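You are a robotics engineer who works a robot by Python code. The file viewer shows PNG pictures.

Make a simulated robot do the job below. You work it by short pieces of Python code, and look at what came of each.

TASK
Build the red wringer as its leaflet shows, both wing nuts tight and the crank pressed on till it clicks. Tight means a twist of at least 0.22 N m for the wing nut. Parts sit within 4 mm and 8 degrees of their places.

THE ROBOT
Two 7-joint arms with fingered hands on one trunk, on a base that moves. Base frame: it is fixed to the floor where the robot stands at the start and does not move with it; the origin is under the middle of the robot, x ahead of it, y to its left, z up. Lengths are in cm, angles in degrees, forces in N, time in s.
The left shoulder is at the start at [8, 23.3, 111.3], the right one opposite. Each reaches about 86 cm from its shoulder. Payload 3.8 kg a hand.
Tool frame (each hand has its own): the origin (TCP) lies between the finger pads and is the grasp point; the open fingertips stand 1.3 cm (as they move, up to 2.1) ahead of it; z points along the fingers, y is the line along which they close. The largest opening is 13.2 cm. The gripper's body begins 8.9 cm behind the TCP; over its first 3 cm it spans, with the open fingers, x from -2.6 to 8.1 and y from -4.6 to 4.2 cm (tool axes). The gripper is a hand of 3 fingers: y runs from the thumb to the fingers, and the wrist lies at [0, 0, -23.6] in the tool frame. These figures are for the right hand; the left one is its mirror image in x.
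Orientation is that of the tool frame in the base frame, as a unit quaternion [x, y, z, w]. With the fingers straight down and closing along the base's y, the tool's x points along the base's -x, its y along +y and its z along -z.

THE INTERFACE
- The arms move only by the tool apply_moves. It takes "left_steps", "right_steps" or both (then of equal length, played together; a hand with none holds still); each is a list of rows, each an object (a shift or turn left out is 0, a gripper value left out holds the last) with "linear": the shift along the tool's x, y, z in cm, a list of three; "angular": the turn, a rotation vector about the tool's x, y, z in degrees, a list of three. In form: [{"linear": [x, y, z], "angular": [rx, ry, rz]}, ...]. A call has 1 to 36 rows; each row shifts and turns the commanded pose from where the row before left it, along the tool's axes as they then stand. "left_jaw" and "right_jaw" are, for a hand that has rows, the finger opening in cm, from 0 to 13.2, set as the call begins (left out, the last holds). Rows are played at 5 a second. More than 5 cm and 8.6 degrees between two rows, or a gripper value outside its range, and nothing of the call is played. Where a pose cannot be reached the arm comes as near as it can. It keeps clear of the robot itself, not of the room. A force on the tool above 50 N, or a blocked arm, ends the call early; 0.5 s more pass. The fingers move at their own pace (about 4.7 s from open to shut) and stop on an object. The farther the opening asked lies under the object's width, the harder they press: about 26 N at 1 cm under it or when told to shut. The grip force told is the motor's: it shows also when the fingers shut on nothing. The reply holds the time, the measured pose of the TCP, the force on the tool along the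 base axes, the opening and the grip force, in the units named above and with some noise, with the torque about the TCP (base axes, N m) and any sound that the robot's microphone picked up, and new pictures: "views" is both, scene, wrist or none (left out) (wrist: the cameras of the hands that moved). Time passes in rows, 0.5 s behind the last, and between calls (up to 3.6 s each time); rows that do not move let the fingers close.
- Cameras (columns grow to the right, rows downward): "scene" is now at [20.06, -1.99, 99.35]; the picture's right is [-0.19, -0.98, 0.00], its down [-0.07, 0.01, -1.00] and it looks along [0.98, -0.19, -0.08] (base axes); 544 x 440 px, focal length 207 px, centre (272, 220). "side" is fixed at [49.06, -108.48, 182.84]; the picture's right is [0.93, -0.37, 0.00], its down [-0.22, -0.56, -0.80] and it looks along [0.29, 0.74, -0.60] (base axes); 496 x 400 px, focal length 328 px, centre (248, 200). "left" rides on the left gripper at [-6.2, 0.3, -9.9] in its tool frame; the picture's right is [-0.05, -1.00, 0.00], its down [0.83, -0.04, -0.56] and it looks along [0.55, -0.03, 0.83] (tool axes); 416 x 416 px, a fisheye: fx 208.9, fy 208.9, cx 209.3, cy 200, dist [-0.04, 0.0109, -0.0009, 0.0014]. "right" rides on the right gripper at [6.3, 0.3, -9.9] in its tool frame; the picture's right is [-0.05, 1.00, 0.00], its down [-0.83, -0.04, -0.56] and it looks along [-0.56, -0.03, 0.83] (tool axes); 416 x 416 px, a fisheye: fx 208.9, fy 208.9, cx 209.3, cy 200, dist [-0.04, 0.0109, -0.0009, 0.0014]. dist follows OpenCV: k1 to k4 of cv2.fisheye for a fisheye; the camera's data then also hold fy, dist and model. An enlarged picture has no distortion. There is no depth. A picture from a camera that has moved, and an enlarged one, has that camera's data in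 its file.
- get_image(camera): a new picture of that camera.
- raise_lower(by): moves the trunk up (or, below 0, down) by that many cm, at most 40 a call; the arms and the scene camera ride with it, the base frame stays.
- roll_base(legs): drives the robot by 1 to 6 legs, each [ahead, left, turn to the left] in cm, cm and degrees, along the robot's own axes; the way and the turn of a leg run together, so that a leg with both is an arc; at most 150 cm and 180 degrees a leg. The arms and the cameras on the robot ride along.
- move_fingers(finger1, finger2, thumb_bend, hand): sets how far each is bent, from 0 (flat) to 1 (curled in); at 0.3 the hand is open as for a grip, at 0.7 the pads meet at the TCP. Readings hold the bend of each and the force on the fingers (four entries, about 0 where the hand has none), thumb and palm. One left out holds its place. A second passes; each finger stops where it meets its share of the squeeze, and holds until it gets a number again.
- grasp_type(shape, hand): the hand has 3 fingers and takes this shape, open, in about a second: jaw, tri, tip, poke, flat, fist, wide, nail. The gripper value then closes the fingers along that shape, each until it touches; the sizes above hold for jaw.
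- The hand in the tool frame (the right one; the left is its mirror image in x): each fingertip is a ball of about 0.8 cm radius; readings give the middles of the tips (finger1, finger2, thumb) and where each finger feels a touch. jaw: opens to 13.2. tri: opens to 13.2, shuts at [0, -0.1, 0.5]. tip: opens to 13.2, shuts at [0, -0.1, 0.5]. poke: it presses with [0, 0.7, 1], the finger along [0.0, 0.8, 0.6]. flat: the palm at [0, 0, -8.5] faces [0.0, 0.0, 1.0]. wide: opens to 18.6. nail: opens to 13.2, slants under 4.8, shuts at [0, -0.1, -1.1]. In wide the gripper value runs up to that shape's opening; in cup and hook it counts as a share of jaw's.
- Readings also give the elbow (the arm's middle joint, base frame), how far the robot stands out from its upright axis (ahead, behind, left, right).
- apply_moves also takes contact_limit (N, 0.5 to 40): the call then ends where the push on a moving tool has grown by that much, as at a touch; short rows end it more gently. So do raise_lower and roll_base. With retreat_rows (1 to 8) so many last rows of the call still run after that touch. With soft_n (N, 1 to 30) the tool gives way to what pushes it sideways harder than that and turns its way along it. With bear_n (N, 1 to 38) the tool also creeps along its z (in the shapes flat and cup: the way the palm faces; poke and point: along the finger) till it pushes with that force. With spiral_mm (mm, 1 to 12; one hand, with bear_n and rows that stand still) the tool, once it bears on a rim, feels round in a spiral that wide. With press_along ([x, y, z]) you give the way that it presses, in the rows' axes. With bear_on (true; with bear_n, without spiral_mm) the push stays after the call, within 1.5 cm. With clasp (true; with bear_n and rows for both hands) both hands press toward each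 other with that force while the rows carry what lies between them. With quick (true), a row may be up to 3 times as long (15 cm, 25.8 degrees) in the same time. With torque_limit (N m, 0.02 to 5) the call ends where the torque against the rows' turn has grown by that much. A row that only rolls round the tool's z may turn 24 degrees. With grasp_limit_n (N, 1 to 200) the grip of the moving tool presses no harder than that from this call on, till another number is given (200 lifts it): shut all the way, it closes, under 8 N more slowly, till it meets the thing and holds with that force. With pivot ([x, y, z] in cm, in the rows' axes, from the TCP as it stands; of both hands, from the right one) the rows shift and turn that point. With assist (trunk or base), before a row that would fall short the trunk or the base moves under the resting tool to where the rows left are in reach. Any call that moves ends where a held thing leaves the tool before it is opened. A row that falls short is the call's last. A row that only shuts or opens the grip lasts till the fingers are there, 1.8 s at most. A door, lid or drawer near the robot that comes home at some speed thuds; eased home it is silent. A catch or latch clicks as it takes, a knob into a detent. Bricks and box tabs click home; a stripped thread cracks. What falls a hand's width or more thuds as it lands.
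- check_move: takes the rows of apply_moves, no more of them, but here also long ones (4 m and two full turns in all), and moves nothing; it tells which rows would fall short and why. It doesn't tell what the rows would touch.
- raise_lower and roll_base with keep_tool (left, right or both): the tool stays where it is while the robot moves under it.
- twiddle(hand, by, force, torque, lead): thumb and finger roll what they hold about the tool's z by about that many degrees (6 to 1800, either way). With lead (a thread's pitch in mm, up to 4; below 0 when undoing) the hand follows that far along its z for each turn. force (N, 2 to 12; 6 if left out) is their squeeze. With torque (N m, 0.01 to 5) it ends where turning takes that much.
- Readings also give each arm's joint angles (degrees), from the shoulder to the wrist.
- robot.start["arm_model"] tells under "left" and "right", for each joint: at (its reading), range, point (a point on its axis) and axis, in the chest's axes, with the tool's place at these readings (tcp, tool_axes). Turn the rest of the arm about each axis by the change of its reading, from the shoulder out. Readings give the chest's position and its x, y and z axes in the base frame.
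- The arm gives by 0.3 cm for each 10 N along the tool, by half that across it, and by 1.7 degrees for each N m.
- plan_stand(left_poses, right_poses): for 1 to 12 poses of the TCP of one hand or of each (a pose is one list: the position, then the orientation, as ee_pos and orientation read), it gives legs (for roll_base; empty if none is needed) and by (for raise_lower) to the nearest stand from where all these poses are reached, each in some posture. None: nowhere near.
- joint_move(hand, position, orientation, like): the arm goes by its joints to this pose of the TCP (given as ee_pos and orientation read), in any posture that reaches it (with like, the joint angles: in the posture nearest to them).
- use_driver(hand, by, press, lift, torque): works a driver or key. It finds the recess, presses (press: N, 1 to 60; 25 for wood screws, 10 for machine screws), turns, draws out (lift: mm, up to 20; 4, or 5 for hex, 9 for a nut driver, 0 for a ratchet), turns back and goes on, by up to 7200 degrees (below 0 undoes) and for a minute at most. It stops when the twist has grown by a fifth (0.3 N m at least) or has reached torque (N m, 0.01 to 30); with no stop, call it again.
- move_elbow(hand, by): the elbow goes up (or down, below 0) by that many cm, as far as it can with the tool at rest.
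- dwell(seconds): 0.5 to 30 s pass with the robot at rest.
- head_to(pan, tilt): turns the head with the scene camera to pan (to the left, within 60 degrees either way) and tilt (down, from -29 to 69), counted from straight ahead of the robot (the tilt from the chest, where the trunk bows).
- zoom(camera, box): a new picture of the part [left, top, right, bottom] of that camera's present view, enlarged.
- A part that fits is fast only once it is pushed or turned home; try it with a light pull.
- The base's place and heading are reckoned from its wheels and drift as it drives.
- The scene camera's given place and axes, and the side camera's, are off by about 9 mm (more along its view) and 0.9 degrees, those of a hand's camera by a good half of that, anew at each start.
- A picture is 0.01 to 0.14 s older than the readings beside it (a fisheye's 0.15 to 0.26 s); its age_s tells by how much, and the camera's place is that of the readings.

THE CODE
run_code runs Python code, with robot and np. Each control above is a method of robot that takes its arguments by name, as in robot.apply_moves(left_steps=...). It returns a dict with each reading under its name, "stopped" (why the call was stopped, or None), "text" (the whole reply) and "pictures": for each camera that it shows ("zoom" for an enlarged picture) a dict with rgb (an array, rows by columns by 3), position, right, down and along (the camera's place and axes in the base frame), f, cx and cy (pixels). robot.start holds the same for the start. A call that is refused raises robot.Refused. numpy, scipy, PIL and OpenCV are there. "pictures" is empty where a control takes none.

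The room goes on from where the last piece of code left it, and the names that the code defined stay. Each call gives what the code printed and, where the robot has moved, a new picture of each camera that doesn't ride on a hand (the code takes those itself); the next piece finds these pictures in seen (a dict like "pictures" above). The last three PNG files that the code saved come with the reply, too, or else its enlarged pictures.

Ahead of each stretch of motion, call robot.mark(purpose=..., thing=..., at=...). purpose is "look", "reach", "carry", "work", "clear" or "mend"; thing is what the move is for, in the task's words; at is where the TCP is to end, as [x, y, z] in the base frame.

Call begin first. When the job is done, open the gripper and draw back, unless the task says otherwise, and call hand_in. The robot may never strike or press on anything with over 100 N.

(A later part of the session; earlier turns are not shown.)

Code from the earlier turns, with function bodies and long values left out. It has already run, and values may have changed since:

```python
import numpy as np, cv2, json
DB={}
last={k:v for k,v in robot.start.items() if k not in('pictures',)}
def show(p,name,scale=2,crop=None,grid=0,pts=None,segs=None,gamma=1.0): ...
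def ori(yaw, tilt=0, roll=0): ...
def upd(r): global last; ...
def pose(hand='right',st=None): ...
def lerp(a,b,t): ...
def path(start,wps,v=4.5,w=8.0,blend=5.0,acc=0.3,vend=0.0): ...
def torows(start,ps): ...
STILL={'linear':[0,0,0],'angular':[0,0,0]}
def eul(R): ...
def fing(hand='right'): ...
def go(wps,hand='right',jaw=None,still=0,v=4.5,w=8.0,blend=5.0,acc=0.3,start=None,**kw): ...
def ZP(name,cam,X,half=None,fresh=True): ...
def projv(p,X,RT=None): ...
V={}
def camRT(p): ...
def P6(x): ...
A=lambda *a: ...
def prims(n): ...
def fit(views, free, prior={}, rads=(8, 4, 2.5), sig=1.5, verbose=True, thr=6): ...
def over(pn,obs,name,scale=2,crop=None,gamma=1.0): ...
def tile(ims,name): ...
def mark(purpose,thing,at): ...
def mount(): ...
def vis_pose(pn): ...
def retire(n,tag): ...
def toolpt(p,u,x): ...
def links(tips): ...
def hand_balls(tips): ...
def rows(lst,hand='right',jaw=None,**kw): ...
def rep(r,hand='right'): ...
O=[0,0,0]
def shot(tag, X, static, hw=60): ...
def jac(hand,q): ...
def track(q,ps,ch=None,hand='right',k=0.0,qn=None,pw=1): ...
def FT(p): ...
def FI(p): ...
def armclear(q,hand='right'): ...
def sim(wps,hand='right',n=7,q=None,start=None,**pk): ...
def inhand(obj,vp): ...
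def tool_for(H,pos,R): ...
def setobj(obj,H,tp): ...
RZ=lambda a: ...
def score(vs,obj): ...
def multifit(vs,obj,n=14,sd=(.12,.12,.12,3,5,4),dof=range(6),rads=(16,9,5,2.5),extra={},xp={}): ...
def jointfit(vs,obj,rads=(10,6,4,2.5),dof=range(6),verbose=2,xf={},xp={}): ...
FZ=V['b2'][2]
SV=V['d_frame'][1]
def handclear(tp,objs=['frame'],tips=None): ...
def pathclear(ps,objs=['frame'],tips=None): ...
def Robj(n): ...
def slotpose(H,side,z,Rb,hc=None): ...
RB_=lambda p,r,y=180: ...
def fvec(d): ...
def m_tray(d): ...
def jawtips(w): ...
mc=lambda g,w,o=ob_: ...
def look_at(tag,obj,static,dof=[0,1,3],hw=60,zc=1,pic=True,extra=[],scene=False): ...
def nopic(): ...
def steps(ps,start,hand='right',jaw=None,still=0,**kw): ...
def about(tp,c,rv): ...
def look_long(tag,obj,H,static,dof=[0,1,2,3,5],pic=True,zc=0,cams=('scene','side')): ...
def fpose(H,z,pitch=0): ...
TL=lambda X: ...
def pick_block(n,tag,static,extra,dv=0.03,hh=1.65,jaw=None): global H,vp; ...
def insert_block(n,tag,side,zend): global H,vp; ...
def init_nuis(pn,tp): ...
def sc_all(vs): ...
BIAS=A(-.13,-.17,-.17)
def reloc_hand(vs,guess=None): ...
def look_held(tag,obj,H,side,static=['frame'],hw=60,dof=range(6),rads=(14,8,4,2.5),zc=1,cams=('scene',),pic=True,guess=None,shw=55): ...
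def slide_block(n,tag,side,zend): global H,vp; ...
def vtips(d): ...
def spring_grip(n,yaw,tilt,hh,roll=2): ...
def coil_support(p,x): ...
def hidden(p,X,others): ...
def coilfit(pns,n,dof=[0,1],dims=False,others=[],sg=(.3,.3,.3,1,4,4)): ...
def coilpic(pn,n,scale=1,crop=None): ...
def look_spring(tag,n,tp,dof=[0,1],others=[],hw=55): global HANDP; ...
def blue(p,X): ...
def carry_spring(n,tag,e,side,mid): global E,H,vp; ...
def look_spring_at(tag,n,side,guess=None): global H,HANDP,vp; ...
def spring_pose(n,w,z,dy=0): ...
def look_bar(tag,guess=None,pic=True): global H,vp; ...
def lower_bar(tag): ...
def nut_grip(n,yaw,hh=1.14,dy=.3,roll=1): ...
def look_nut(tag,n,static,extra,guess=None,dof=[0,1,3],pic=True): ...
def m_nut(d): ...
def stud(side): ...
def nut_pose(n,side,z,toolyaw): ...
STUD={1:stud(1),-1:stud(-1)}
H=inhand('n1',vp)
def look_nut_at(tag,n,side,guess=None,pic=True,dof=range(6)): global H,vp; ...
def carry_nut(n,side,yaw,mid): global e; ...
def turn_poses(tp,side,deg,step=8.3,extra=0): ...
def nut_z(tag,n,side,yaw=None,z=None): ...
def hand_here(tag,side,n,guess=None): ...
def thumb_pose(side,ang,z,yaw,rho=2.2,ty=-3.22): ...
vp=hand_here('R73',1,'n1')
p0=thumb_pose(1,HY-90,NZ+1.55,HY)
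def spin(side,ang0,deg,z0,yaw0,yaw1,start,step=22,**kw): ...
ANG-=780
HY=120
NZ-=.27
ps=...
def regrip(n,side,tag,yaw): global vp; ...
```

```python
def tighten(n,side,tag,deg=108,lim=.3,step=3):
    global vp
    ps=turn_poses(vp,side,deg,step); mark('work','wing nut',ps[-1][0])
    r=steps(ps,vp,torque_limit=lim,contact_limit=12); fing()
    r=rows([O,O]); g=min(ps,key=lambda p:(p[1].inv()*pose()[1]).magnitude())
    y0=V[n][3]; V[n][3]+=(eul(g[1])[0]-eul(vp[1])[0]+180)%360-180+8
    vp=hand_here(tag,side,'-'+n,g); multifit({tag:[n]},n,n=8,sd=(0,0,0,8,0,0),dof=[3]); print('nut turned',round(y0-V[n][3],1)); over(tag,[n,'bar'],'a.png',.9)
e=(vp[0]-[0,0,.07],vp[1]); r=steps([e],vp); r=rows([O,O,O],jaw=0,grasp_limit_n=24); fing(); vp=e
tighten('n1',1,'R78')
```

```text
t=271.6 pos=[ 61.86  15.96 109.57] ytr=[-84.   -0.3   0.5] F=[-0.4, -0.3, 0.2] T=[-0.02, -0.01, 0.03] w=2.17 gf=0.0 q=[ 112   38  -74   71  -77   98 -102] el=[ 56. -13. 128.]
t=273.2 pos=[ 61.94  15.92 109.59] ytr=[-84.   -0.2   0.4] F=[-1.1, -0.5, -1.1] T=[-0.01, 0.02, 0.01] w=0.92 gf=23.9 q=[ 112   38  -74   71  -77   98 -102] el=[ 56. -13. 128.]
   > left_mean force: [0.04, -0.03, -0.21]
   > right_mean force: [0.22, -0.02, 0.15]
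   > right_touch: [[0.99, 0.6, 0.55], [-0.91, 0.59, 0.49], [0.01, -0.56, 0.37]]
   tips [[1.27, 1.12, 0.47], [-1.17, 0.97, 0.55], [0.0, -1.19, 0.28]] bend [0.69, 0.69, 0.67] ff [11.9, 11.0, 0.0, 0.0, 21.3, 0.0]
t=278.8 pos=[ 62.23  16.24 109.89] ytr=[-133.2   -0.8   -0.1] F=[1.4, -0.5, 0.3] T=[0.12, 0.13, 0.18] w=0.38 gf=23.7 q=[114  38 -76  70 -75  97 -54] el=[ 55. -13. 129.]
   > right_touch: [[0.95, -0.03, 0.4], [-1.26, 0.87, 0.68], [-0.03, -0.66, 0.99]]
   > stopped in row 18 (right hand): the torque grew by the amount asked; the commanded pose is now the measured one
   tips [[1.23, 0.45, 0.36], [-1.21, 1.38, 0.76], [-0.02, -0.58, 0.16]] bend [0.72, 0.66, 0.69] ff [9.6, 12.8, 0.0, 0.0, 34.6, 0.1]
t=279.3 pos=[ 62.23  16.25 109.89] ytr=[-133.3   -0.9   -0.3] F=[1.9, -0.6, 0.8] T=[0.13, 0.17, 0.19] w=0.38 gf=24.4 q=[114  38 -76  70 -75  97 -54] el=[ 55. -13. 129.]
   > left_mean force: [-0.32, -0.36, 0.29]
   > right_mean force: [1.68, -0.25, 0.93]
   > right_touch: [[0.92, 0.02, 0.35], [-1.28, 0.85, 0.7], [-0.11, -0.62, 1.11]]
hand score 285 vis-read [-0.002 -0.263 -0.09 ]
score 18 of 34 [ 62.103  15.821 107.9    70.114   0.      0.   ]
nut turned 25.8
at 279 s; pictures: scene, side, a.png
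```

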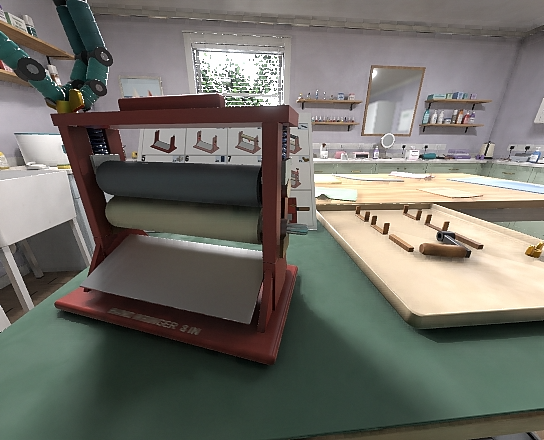

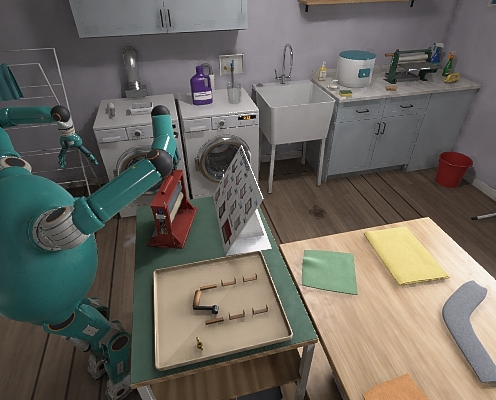

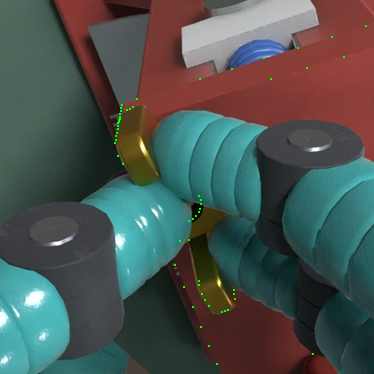

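```python
import inspect
print(V['n1'], STUD, H)
ZP('R79','right',STUD[1]+[0,0,2],55); ZP('R79c','scene',STUD[1]+[0,0,2]); ZP('R79s','side',STUD[1]+[0,0,2])
tile([over('R79',[],None,1.2),over('R79c',[],None,2,(147,95,397,345),gamma=.8),over('R79s',[],None,3.3,(178,125,318,275),gamma=.7)],'a.png')
```

```text
[ 62.103  15.821 107.9    70.114   0.      0.   ] {1: array([ 62.103,  15.821, 106.692]), -1: array([ 55.132,  -6.455, 106.692])} (array([ 0.2  , -0.004,  1.403]), Rotation.from_matrix(array([[ 0.996,  0.093, -0.018],
                            [ 0.093, -0.995,  0.031],
                            [-0.015, -0.032, -0.999]])))
at 279 s; pictures: a.png
```

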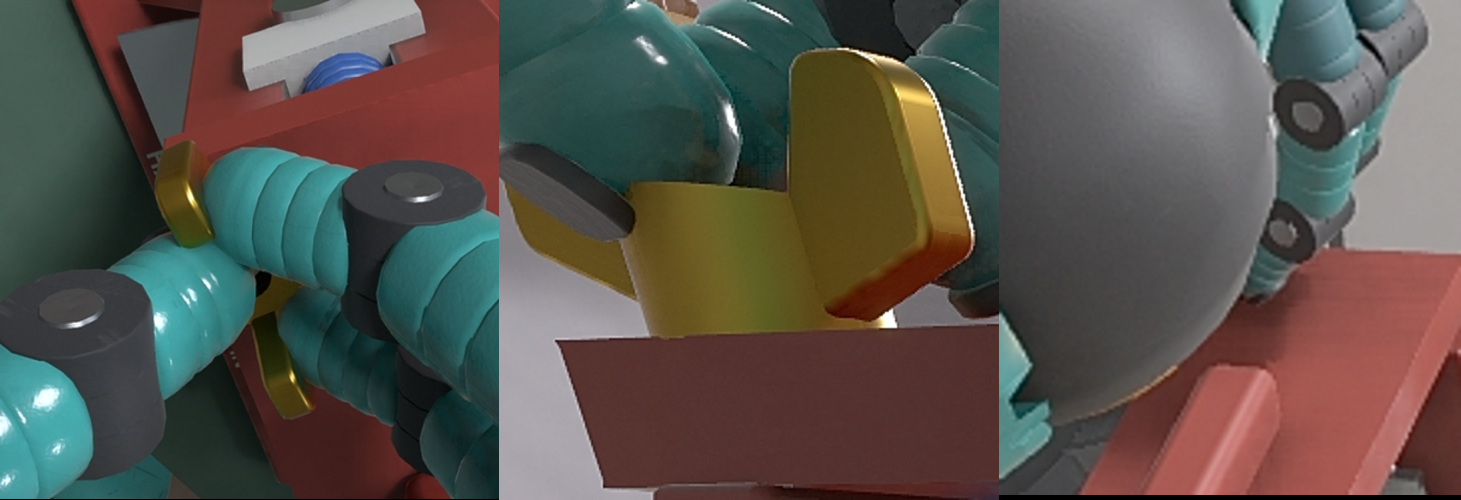

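```python
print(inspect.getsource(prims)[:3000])
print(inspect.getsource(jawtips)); print(jawtips(1.7))
print(vp[0],eul(vp[1]),pose()[0],eul(pose()[1]))
c=vp[1].inv().apply(V['n1'][:3]+[0,0,1.2]-vp[0]); print('nut centre in tool',c)
w=vp[1].inv().apply([np.cos(np.radians(V['n1'][3])),np.sin(np.radians(V['n1'][3])),0]); print(np.degrees(np.arctan2(w[1],w[0])))
print({k:v for k,v in V.items() if not k.startswith(('R','L','S','n_','c_')) and len(k)<8 and 'n' in k})
```

```text
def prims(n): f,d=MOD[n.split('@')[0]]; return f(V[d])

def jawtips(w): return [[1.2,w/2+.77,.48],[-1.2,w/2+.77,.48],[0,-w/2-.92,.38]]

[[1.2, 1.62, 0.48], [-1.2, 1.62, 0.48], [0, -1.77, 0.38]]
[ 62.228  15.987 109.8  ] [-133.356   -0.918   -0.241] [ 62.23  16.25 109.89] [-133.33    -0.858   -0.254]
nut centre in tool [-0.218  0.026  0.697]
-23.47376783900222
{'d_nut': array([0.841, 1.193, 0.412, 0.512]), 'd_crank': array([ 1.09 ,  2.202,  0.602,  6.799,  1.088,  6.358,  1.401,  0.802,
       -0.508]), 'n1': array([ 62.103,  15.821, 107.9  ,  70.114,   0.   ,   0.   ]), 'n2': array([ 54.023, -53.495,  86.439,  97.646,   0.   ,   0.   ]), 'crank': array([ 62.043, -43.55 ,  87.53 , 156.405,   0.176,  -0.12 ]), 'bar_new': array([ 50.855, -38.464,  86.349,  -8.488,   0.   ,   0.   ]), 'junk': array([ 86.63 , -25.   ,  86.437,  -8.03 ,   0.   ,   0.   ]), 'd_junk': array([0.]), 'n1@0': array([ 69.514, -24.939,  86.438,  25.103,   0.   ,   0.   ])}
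at 279 s; pictures: none, as the robot has not moved
```

```python
tg=(vp[0]+vp[1].apply([.38,.1,.12]),vp[1])
mark('work','wing nut',tg[0])
r=rows([O,O,[.13,.03,.04],[.13,.04,.04],[.12,.03,.04],O],jaw=1.6); fing()
vp=hand_here('R80',1,'n1',tg)
def nutintool(n):
    c=vp[1].inv().apply(V[n][:3]+[0,0,1.2]-vp[0]); w=vp[1].inv().apply([np.cos(np.radians(V[n][3])),np.sin(np.radians(V[n][3])),0])
    print('nut centre in tool',c,'wing',np.degrees(np.arctan2(w[1],w[0]))%180)
multifit({'R80':['n1']},'n1',n=8,sd=(0,0,0,8,0,0),dof=[3]); print(V['n1'])
nutintool('n1'); over('R80',['n1','bar'],'a.png',1.2);
```

```text
t=281.3 pos=[ 62.61  16.43 109.8 ] ytr=[-133.5   -0.7    0.2] F=[-0.2, 0.0, -0.6] T=[-0.02, 0.02, -0.05] w=1.68 gf=0.0 q=[114  38 -76  68 -75  97 -54] el=[ 55. -12. 129.]
   tips [[1.19, 1.6, 0.47], [-1.18, 1.64, 0.5], [0.04, -1.71, 0.43]] bend [0.65, 0.65, 0.65] ff [0.0, 0.0, 0.0, 0.0, 0.0, 0.1]
hand score 420 vis-read [-0.185 -0.341 -0.201]
score 59 of 104 [ 62.103  15.821 107.9    71.071   0.      0.   ]
[ 62.103  15.821 107.9    71.071   0.      0.   ]
nut centre in tool [-0.424 -0.049  0.493] wing 155.277439397495
at 281 s; pictures: scene, side, a.png
```

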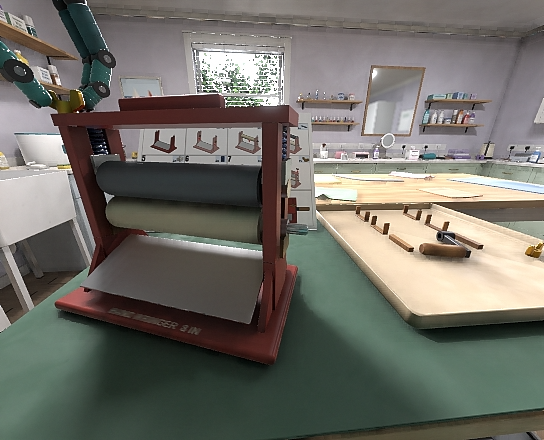

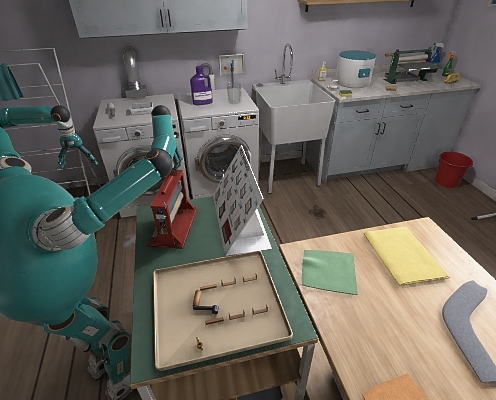

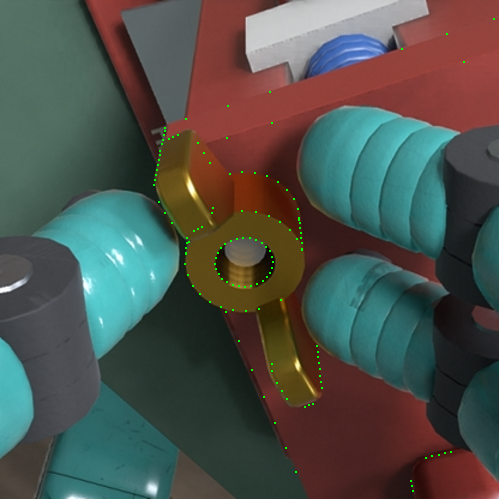

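```python
def twist(n,side,tag,deg,lim=.3,step=2.5,fix=(0,0,0)):
    global vp
    s2=(vp[0]+vp[1].apply(fix),vp[1]); ps=turn_poses(s2,side,deg,step); mark('work','wing nut',ps[-1][0])
    r=steps(ps,vp,torque_limit=lim,contact_limit=10); fing()
    g=min(ps,key=lambda p:(p[1].inv()*pose()[1]).magnitude())
    y0=V[n][3]; V[n][3]=(eul(g[1])[0]+180-153); V[n][3]+=180*round((y0-V[n][3])/180)
    vp=hand_here(tag,side,'-'+n,g); multifit({tag:[n]},n,n=10,sd=(0,0,0,8,0,0),dof=[3]); print('nut turned',round(y0-V[n][3],1)); nutintool(n); over(tag,[n,'bar'],'a.png',1.2)
twist('n1',1,'R81',50,fix=(.16,.03,0))
```

```text
t=284.2 pos=[ 62.73  16.32 109.75] ytr=[-158.6   -0.8    0.1] F=[-0.2, 0.9, 0.2] T=[-0.02, -0.02, 0.26] w=1.7 gf=0.0 q=[115  38 -78  68 -74  97 -30] el=[ 55. -12. 129.]
   > right_touch: [-, [-1.54, 1.48, 0.65], [0.5, -1.39, 0.43]]
   > stopped in row 11 (right hand): the torque grew by the amount asked; the commanded pose is now the measured one
   tips [[1.19, 1.6, 0.47], [-1.2, 1.72, 0.55], [0.02, -1.88, 0.52]] bend [0.65, 0.64, 0.65] ff [0.0, 7.9, 0.1, 0.0, 7.6, 0.1]
hand score 186 vis-read [-0.127 -0.296 -0.088]
score 24 of 97 [ 62.103  15.821 107.9    46.675   0.      0.   ]
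nut turned 24.4
nut centre in tool [-0.548  0.007  0.553] wing 154.4889323129908
at 284 s; pictures: scene, side, a.png
```

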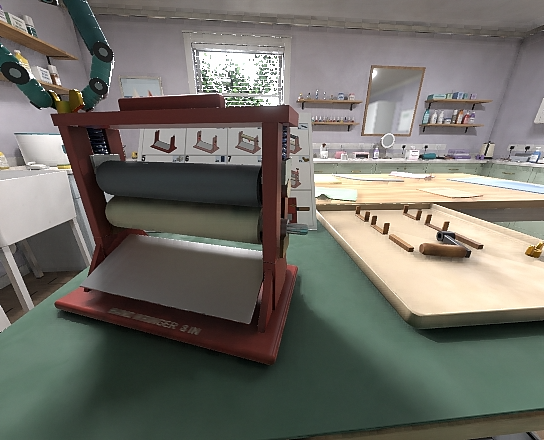

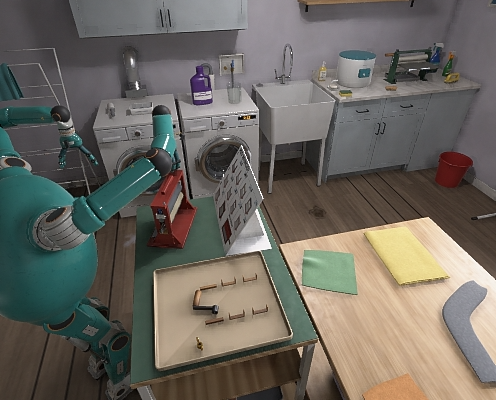

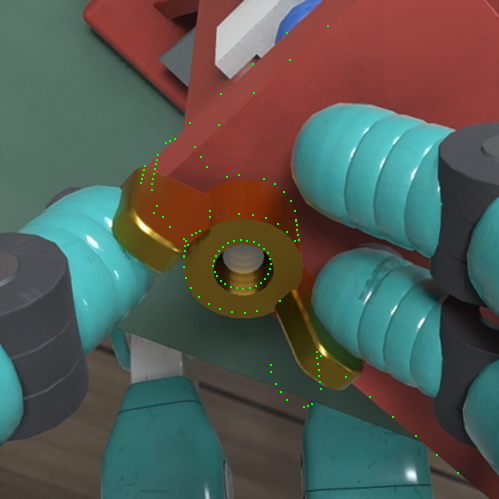

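```python
g=(pose()[0]+[-.15,-.3,-.15],pose()[1])
V['n1'][3]=(eul(g[1])[0]+180-141)%180+0; print(V['n1'])
V['n1'][3]=60
vp=hand_here('R81b',1,'-n1',g); multifit({'R81b':['n1']},'n1',n=12,sd=(0,0,0,10,0,0),dof=[3]); nutintool('n1'); over('R81b',['n1','bar','frame'],'a.png',1.4)
print(eul(vp[1]),last['right_torque'])
```

```text
[ 62.103  15.821 107.9    60.428   0.      0.   ]
hand score 182 vis-read [-0.123 -0.277 -0.115]
score 29 of 83 [ 62.103  15.821 107.9    65.152   0.      0.   ]
nut centre in tool [-0.558  0.023  0.527] wing 136.0349250988624
[-158.813   -0.825    0.297] [-0.02, -0.02, 0.26]
at 284 s; pictures: a.png
```

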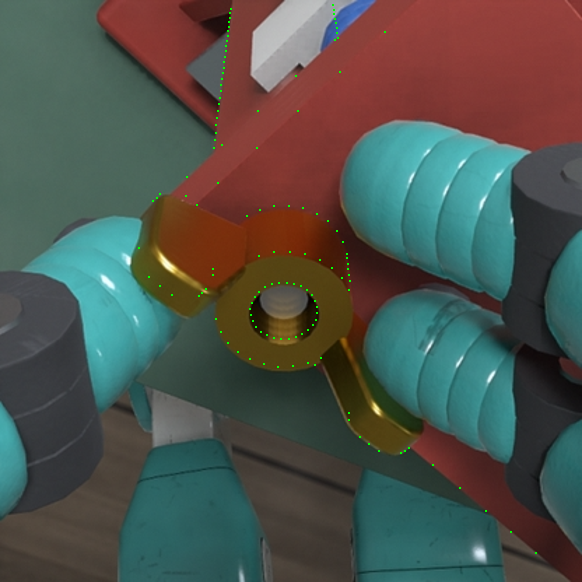

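```python
ps=turn_poses(vp,1,7,1.8); mark('work','wing nut',ps[-1][0])
r=steps(ps,vp,still=2,torque_limit=.13,contact_limit=10); fing()
V['n1'][3]-=5
vp=hand_here('R82',1,'-n1',ps[-1]); multifit({'R82':['n1']},'n1',n=12,sd=(0,0,0,6,0,0),dof=[3]); nutintool('n1'); over('R82',['n1','bar','frame'],'a.png',1.2);
```

```text
t=286.2 pos=[ 62.64  16.1  109.72] ytr=[-164.7   -1.     0.3] F=[-0.7, 0.2, -0.8] T=[0.0, -0.07, 0.38] w=1.77 gf=0.0 q=[115  38 -78  68 -74  96 -24] el=[ 55. -12. 129.]
   > right_touch: [-, [-1.52, 1.32, 0.59], [0.57, -1.39, 0.46]]
   > stopped in row 5 (right hand): the torque grew by the amount asked; the commanded pose is now the measured one
   tips [[1.19, 1.6, 0.47], [-1.2, 1.72, 0.55], [0.03, -1.77, 0.39]] bend [0.65, 0.64, 0.65] ff [0.1, 11.4, 0.0, 0.1, 11.2, 0.0]
hand score 357 vis-read [-0.031 -0.123 -0.121]
score 24 of 87 [ 62.103  15.821 107.9    57.739   0.      0.   ]
nut centre in tool [-0.54   0.015  0.488] wing 137.465970231144
at 286 s; pictures: scene, side, a.png
```

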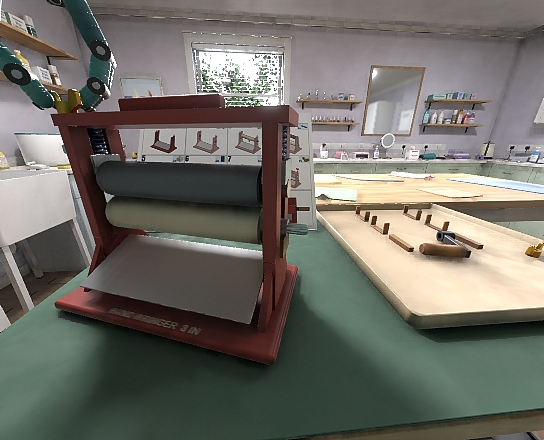

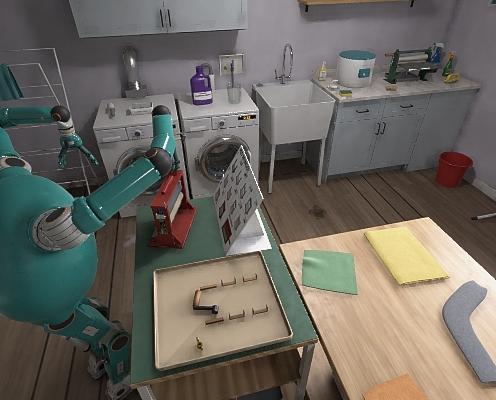

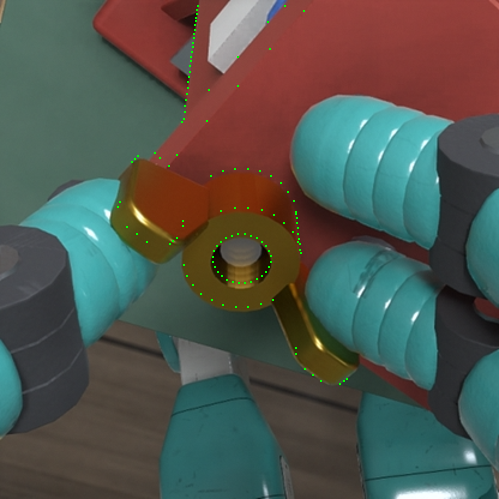

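```python
G2=nut_grip('n2',V['n2'][3],hh=1.0,dy=.2); hov=(G2[0]+[0,0,2.6],G2[1])
WP=[(vp[0]+[0,0,6],vp[1],2.5),(A(58,-15,114),ori(150),8),(hov[0]+[0,2,9],ori(102),5),hov]
pathclear(path(vp,WP,v=2,w=4),['frame','leaf','bar']); sim(WP,start=vp,n=2)
print(handclear(G2,['rim','tray','crank','junk'],jawtips(2.2)))
```

```text
{'f1': (1.05, 'bar'), 'f2': (0.92, 'bar'), 'th': (1.11, 'bar'), 'body': (9.0, 'bar'), 'cam': (9.0, 'bar'), 'back': (4.8, 'bar')}
10 [112 105 -77 121 -64  99  15] el [ 44. -47. 130.] err 0.0 clear 9.0
21 [  99  138 -119  105  -79   66   -1] el [ 27. -54. 126.] err 0.0 clear 9.0
{'f1': (0.22, 'tray'), 'f2': (0.22, 'tray'), 'th': (0.25, 'tray'), 'body': (8.52, 'tray'), 'cam': (8.56, 'tray'), 'back': (4.8, 'crank')}
at 286 s; pictures: none, as the robot has not moved
```

```python
mark('clear','wing nut',vp[0]+[0,0,2.5])
P=path(vp,WP,v=4.5,acc=.18)
print([np.round(p[0]-vp[0],1) for p in P[:3]])
r=upd(robot.apply_moves(right_steps=[STILL]+torows(vp,P[:2]),right_jaw=2.2)); rep(r)
mark('reach','wing nut',G2[0])
r=steps(P[2:],P[1],still=3)
retire('n1','seat')
vp=look_nut('R83','n2',['tray','crank'],[V['crank'][:3]],guess=(pose()[0],pose()[1]))
```

```text
[array([0. , 0. , 0.8]), array([0. , 0. , 2.3]), array([-0. , -0.2,  4.7])]
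t=287.6 pos=[ 62.7   16.27 111.97] ytr=[-165.4   -0.9    0.1] F=[-0.3, -1.1, 0.7] T=[-0.01, -0.02, -0.02] w=2.08 gf=0.0 q=[117  38 -78  66 -73  99 -24] el=[ 55. -12. 130.]
t=292.8 pos=[ 53.42 -53.17  90.8 ] ytr=[96.9  0.2  1.3] F=[-0.8, 0.4, -0.9] T=[0.0, 0.0, -0.02] w=2.12 gf=0.0 q=[  96  138 -117  106  -78   65    0] el=[ 27. -53. 127.]
   > left_mean force: [0.24, -0.2, -0.15]
   > right_mean force: [-0.12, 0.07, 0.18]
no static
score 61 of 116 [ 54.103 -53.172  86.439  98.192   0.      0.   ]
moved [0.081 0.322 0.    0.546 0.    0.   ] vis-read [-0.  0.  0.] 
 tips [-1.014  2.671  3.97   1.284  2.541  3.858  0.035 -1.365  3.965]
at 293 s; pictures: scene, side, a.png
```

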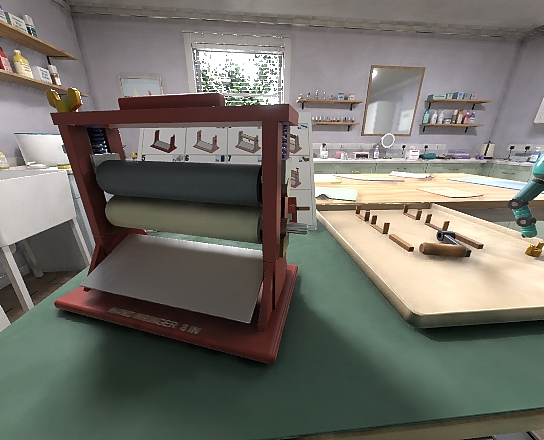

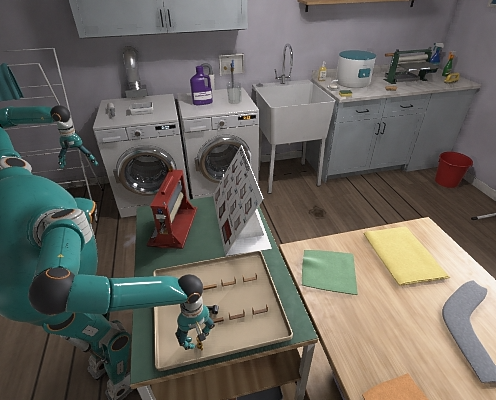

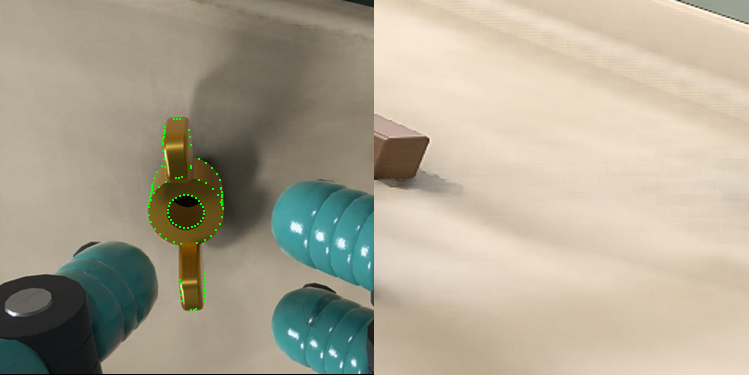

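```python
old=V['n2'].copy()
multifit({'R83':['n2']},'n2',n=8,sd=(.1,.1,.2,3,0,0),dof=[0,1,2,3],rads=(8,4,2.5)); R,t=P6(V['n2']); print(((vp[0]+vp[1].apply(last['right_fingertips'])-t)@R).ravel())
ZP('R83s','side',V['n2'][:3]+[0,0,2])
tile([over('R83',['n2'],None,1.2),over('R83c',['n2'],None,1),over('R83s',['n2'],None,1)],'a.png')
```

```text
score 91 of 117 [ 54.102 -53.358  86.86   97.678   0.      0.   ]
[-0.854  2.636  3.55   1.446  2.527  3.438  0.231 -1.39   3.545]
at 293 s; pictures: a.png
```

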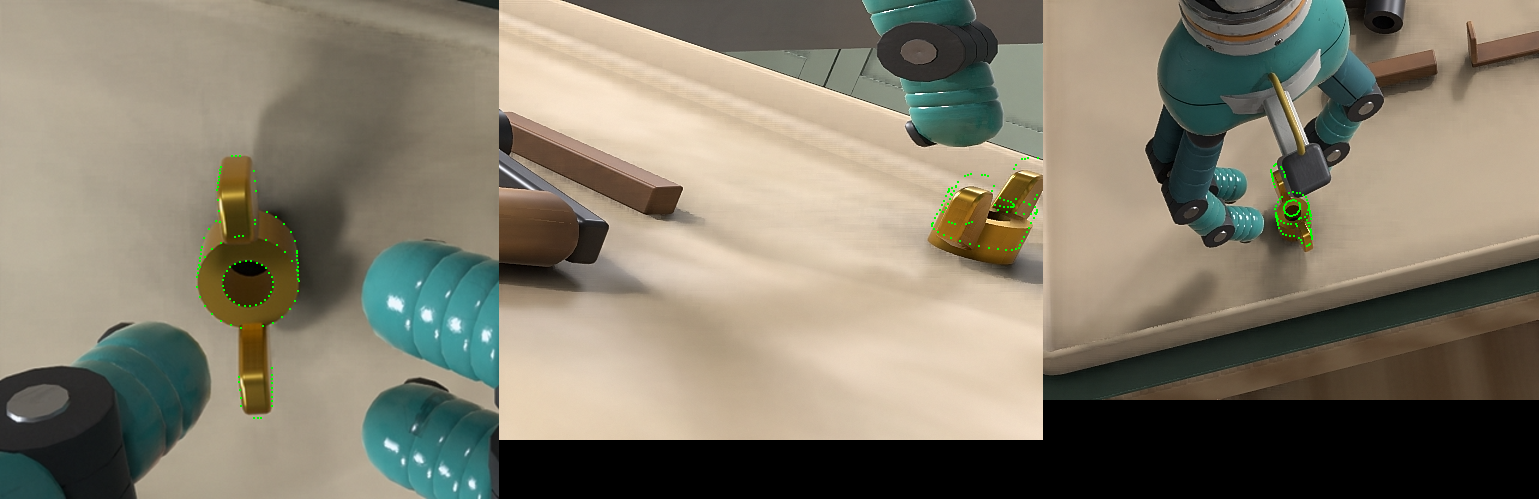

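```python
d=A(0,0,FZ-V['n2'][2]); V['n2'][:3]+=d; vp=(vp[0]+d,vp[1])
G2=nut_grip('n2',V['n2'][3],hh=1.0,dy=.2)
mark('reach','wing nut',G2[0])
r=go([(G2[0]+[0,0,1.8],G2[1],.4),G2],start=vp,v=.5,acc=.5,contact_limit=3,still=2); fing()
vp=look_nut('R84','n2',['tray','crank'],[],guess=G2,dof=[0,1,2,3],pic=False)
tile([over('R84',['n2'],None,1.2),over('R84c',['n2'],None,1)],'a.png')
```

```text
t=294.8 pos=[ 54.4  -53.37  88.17] ytr=[97.7 -0.2  1.2] F=[-0.1, 0.5, -0.1] T=[-0.03, -0.03, 0.03] w=2.12 gf=0.1 q=[  93  134 -121  104  -77   58   -1] el=[ 29. -54. 127.]
   > left_mean force: [-0.29, 0.08, -0.27]
   > right_mean force: [0.51, -0.1, 0.01]
   tips [[1.16, 1.96, 0.43], [-1.14, 1.88, 0.55], [0.02, -2.05, 0.35]] bend [0.63, 0.64, 0.64] ff [0.0, 0.0, 0.0, 0.1, 0.1, 0.0]
no static
score 90 of 121 [ 54.102 -53.347  86.311  97.81    0.      0.   ]
moved [ 0.     0.011 -0.126  0.132  0.     0.   ] vis-read [-0.092  0.04  -0.267] 
 tips [-1.167  1.764  1.196  1.133  1.68   1.075 -0.036 -2.25   1.206]
at 295 s; pictures: scene, side, a.png
```

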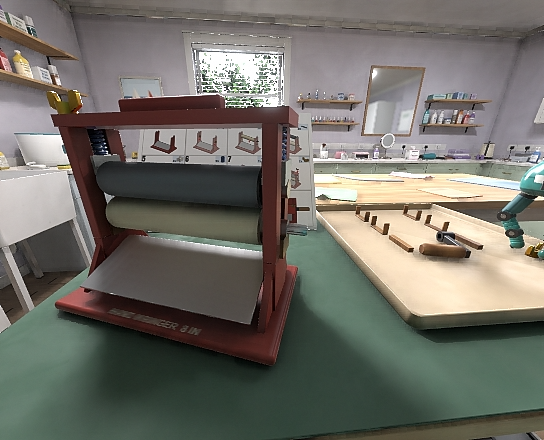

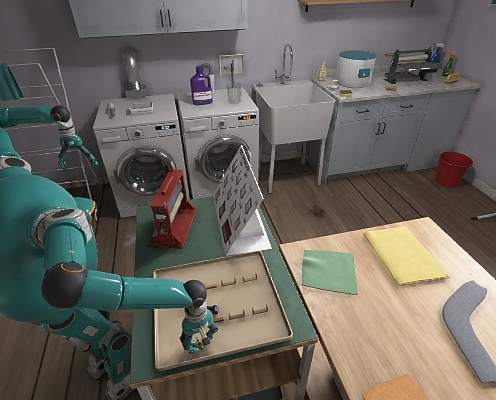

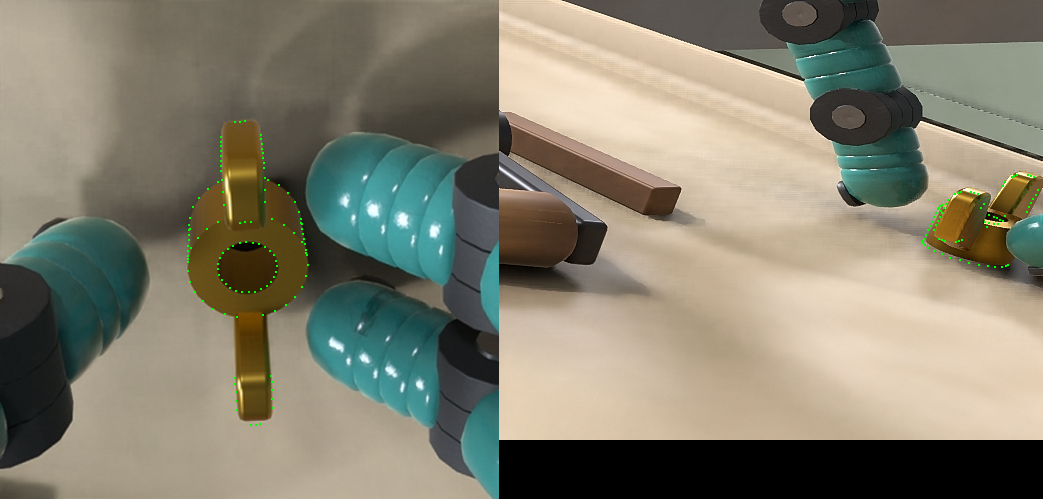

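```python
r=rows([[0,0,.13],O,O,O,O,O],jaw=0,grasp_limit_n=6); fing()
g=(vp[0]+[0,0,-.13],vp[1])
vp=look_nut('R85','n2',['tray','crank'],[],guess=g,dof=range(6),pic=False)
tile([over('R85',['n2'],None,1.2),over('R85c',['n2'],None,1)],'a.png')
```

```text
t=296.1 pos=[ 54.34 -53.28  88.16] ytr=[97.7 -0.2  1.2] F=[-0.4, -0.8, 0.0] T=[0.03, 0.02, 0.02] w=0.7 gf=4.1 q=[  93  134 -121  104  -77   58   -1] el=[ 29. -54. 127.]
   > left_mean force: [-0.04, 0.12, -0.34]
   > right_mean force: [-0.03, -0.13, -0.11]
   > right_touch: [[0.66, 0.78, 0.52], [-0.67, 0.96, 0.55], [-0.04, -0.67, 0.53]]
   tips [[1.22, 1.23, 0.55], [-1.24, 1.32, 0.58], [0.03, -1.36, 0.39]] bend [0.68, 0.67, 0.68] ff [2.3, 2.2, 0.0, 0.0, 4.0, 0.0]
no static
score 58 of 81 [ 54.131 -53.348  86.324  99.838  -0.328  -0.279]
moved [ 0.028 -0.     0.012  2.028 -0.328 -0.279] vis-read [-0.032 -0.05  -0.387] 
 tips [-1.181  1.102  0.934  1.281  1.1    0.891 -0.088 -1.534  1.029]
at 296 s; pictures: scene, side, a.png
```

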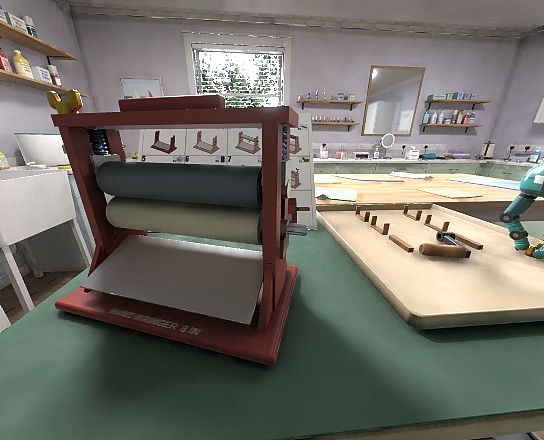

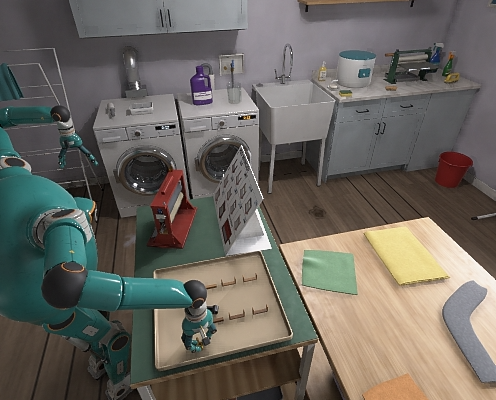

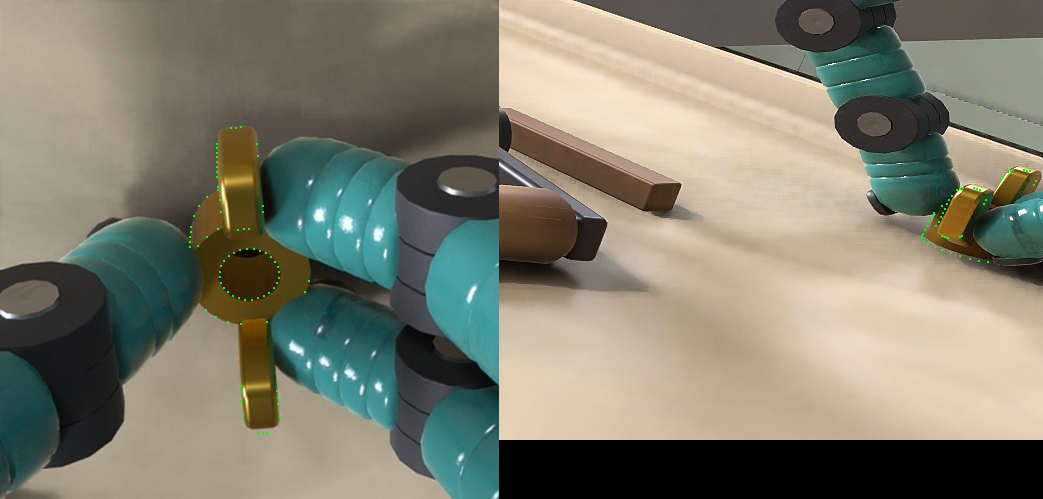

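```python
d=A(0,0,FZ-V['n2'][2]); V['n2'][:3]+=d; V['n2'][4:]=0; vp=(vp[0]+d,vp[1])
retire('n2','0'); H=inhand('n2',vp); print(H[0],eul(H[1].inv()))
ok=carry_nut('n2',-1,330,(A(53,-30,112),ori(214),8))
if ok:
    E=nut_pose('n2',-1,2.7,330); look_nut_at('R86','n2',-1,(E[0]+[.05,.1,0],E[1]))
```

```text
[-0.007  0.153  1.453] [-2.16 -0.    1.  ]
t=297.3 pos=[ 54.4  -53.39  89.28] ytr=[97.7 -0.2  1.2] F=[0.4, -0.9, 0.3] T=[-0.01, 0.03, -0.01] w=0.7 gf=4.3 q=[  93  135 -119  104  -76   60   -1] el=[ 29. -53. 128.]
   > right_touch: [[0.7, 0.77, 0.5], [-0.64, 0.87, 0.64], [-0.11, -0.69, 0.53]]
   tips [[1.25, 1.29, 0.52], [-1.24, 1.32, 0.58], [0.03, -1.36, 0.39]] bend [0.68, 0.67, 0.68] ff [2.3, 2.2, 0.1, 0.0, 4.1, 0.0]
{'f1': (1.49, 'frame'), 'f2': (1.44, 'frame'), 'th': (1.37, 'frame'), 'body': (9.0, 'bar'), 'cam': (9.0, 'bar'), 'back': (4.8, 'bar')}
33 [ 109   81  -71  120  -65   95 -149] el [ 53. -36. 130.] err 0.0 clear 9.0
t=305.6 pos=[ 55.    -6.38 110.77] ytr=[-29.8  -0.    0.9] F=[0.1, 0.5, -1.0] T=[0.0, -0.02, 0.02] w=0.74 gf=4.9 q=[ 110   81  -70  120  -65   95 -149] el=[ 53. -36. 130.]
   > left_mean force: [0.01, 0.22, 0.07]
   > right_mean force: [0.01, 0.15, -0.4]
   > right_touch: [[0.72, 0.72, 0.53], [-0.72, 0.73, 0.49], [-0.04, -0.6, 0.47]]
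   tips [[1.22, 1.23, 0.49], [-1.13, 1.27, 0.4], [-0.06, -1.38, 0.52]] bend [0.68, 0.67, 0.68] ff [1.9, 2.5, 0.0, 0.0, 3.7, 0.0]
score 90 of 141 [ 55.031  -6.289 109.115 -28.243   0.888   2.701]
scores 457 [array([49, 80]), array([37, 60])] nut-stud [-0.098  0.17   2.421] [-28.392   0.756   2.151] 
 vis-read [-0.08  -0.079 -0.109] H [-0.014  0.186  1.551] dH [-0.007  0.033  0.098] axis in tool [0.79  1.351]
at 306 s; pictures: scene, side, a.png
```

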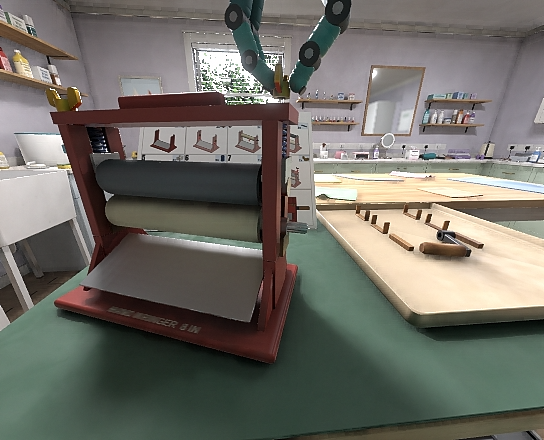

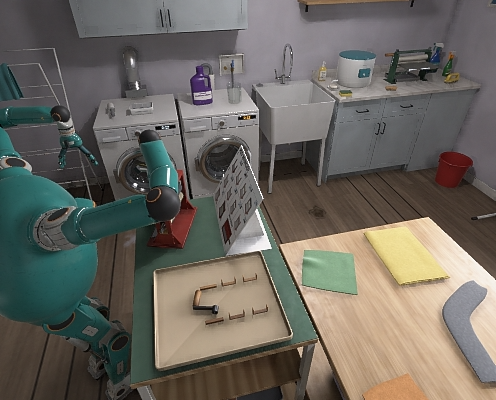

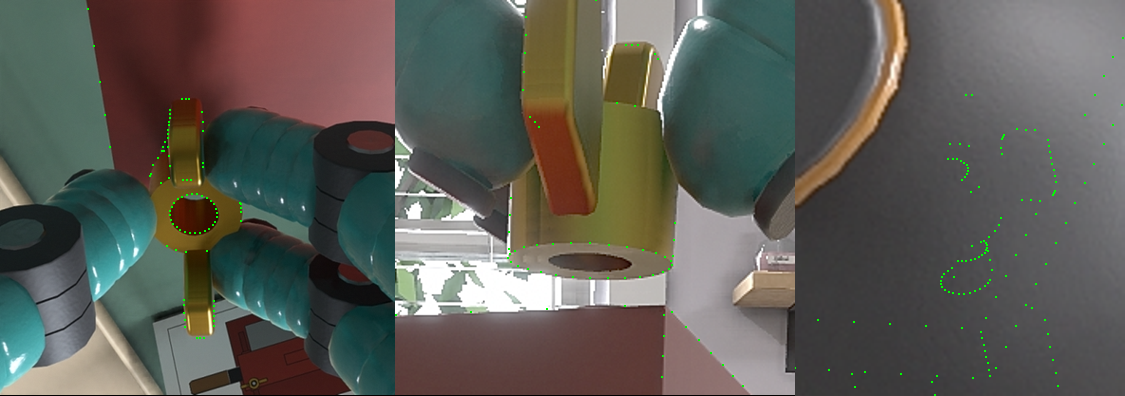

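```python
X=STUD[-1]+[0,0,1.7]
c=[]
for k,p in DB.items():
    try:
        u=projv(p,X[None])[0]; R,t=camRT(p); d=np.linalg.norm(t-X); Hh,W=p['rgb'].shape[:2]
        if 20<u[0]<W-20 and 20<u[1]<Hh-20 and (X-t)@np.array(p['along'])>0: c.append((k,round(p['f']/d,1),np.round(t-X).astype(int)))
    except Exception as e_: pass
print(c[-45:])
over('R86c',['frame'],'a.png',2,gamma=.8);
```

```text
[('R42scene', np.float64(36.6), array([-23,   6,  -3])), ('R43', np.float64(55.6), array([ 4, -2, 11])), ('R43w', np.float64(21.8), array([ 4, -2, 11])), ('R43scene', np.float64(36.6), array([-23,   6,  -3])), ('R44', np.float64(87.2), array([ 4, -2,  6])), ('R44w', np.float64(37.6), array([ 4, -2,  6])), ('S45', np.float64(15.5), array([  -6, -102,   75])), ('R48o', np.float64(7.5), array([16, 18, 11])), ('R49s', np.float64(15.5), array([  -6, -102,   75])), ('R55', np.float64(54.0), array([ 6, -3, 10])), ('R55w', np.float64(18.9), array([ 6, -3, 10])), ('R55c', np.float64(43.3), array([-23,   6,  -3])), ('R55s', np.float64(15.5), array([  -6, -102,   75])), ('R56', np.float64(63.3), array([ 5, -4,  8])), ('R56w', np.float64(24.4), array([ 5, -4,  8])), ('R56c', np.float64(43.3), array([-23,   6,  -3])), ('R56s', np.float64(15.5), array([  -6, -102,   75])), ('C57', np.float64(51.7), array([-23,   6,  -3])), ('R57', np.float64(72.7), array([ 5, -3,  8])), ('C59', np.float64(43.3), array([-23,   6,  -3])), ('R63R', np.float64(34.0), array([-23,   6,  -3])), ('R63W', np.float64(18.3), array([-23,   6,  -3])), ('R63s', np.float64(15.5), array([  -6, -102,   75])), ('R63hR', np.float64(26.5), array([ 0,  6, 13])), ('R64R', np.float64(34.1), array([-23,   6,  -3])), ('R64W', np.float64(18.3), array([-23,   6,  -3])), ('R64s', np.float64(15.5), array([  -6, -102,   75])), ('R64hR', np.float64(27.0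), array([ 0,  5, 13])), ('R65R', np.float64(34.0), array([-23,   6,  -3])), ('R65W', np.float64(18.3), array([-23,   6,  -3])), ('R65s', np.float64(15.5), array([  -6, -102,   75])), ('R65hR', np.float64(31.2), array([ 0,  5, 11])), ('R69o', np.float64(12.0), array([ 2, 26, 13])), ('R70o', np.float64(11.3), array([ 2, 26, 12])), ('R77bo', np.float64(16.5), array([ 7, 29, 13])), ('R77co', np.float64(15.8), array([ 6, 29, 11])), ('R78o', np.float64(15.6), array([12, 27, 12])), ('R80o', np.float64(15.3), array([12, 27, 11])), ('R81o', np.float64(13.2), array([14, 25, 11])), ('R81bo', np.float64(13.2), array([14, 25, 11])), ('R82o', np.float64(12.5), array([14, 24, 11])), ('R86', np.float64(52.4), array([-6,  3, 12])), ('R86w', np.float64(16.3), array([-6,  3, 12])), ('R86c', np.float64(52.4), array([-23,   6,  -3])), ('R86s', np.float64(15.5), array([  -6, -102,   75]))]
at 306 s; pictures: a.png
```

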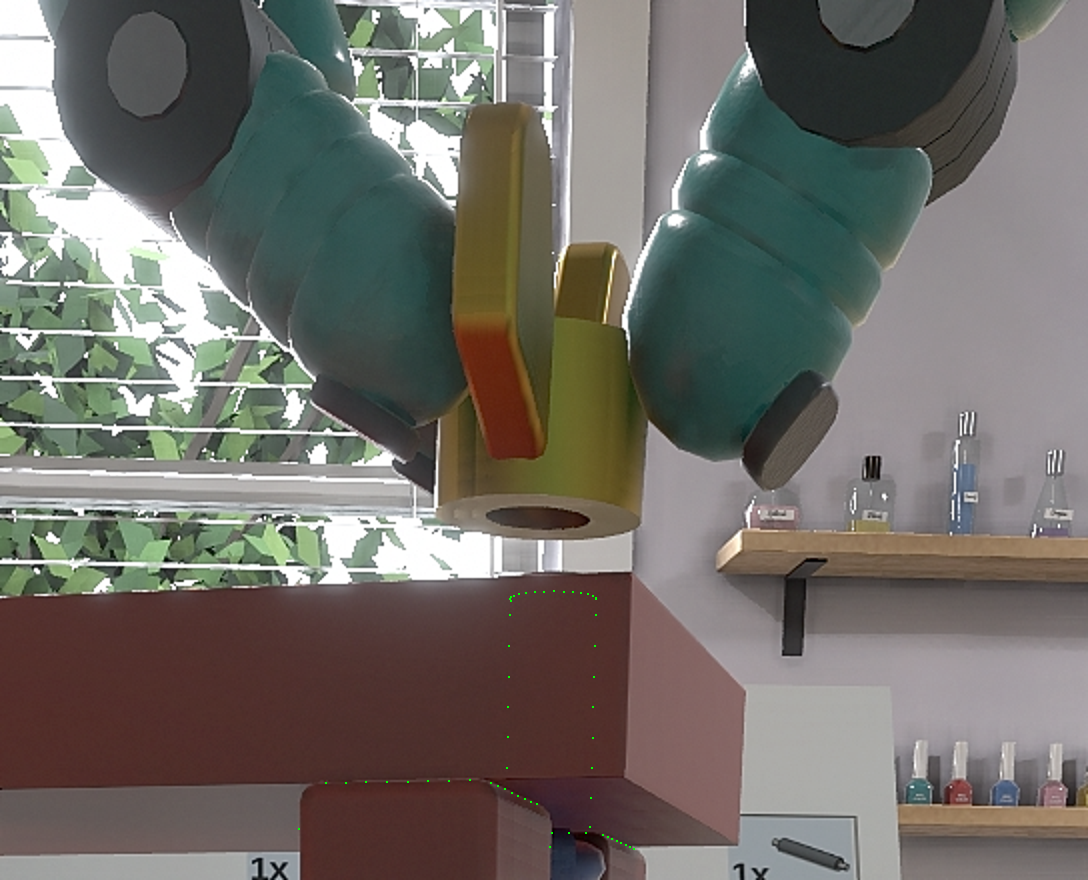

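```python
E=nut_pose('n2',-1,2.12,330); mark('carry','wing nut',nut_pose('n2',-1,1.7,330)[0])
r=go([E],start=vp,v=.2,acc=.6,still=2,contact_limit=2.5); fing()
look_nut_at('R87','n2',-1,E)
```

```text
t=306.8 pos=[ 55.08  -6.52 110.48] ytr=[-29.9   0.8  -1.3] F=[0.0, -0.5, -0.9] T=[0.03, -0.02, 0.03] w=0.74 gf=4.5 q=[ 110   79  -71  119  -65   97 -148] el=[ 53. -35. 130.]
   > left_mean force: [-0.04, -0.49, -0.06]
   > right_mean force: [0.06, -0.37, -0.93]
   > right_touch: [[0.74, 0.72, 0.45], [-0.69, 0.79, 0.48], [-0.02, -0.61, 0.53]]
   tips [[1.22, 1.23, 0.49], [-1.13, 1.27, 0.4], [-0.06, -1.38, 0.52]] bend [0.68, 0.67, 0.68] ff [1.9, 2.5, 0.0, 0.0, 3.8, 0.0]
score 96 of 142 [ 55.2    -6.44  108.847 -28.265  -0.547  -0.331]
scores 392 [array([56, 82]), array([43, 62])] nut-stud [0.062 0.018 2.154] [-28.368  -0.599  -0.159] 
 vis-read [ 0.001 -0.025 -0.109] H [-0.026  0.185  1.521] dH [-0.012 -0.001 -0.03 ] axis in tool [0.121 1.214]
at 307 s; pictures: scene, side, a.png
```

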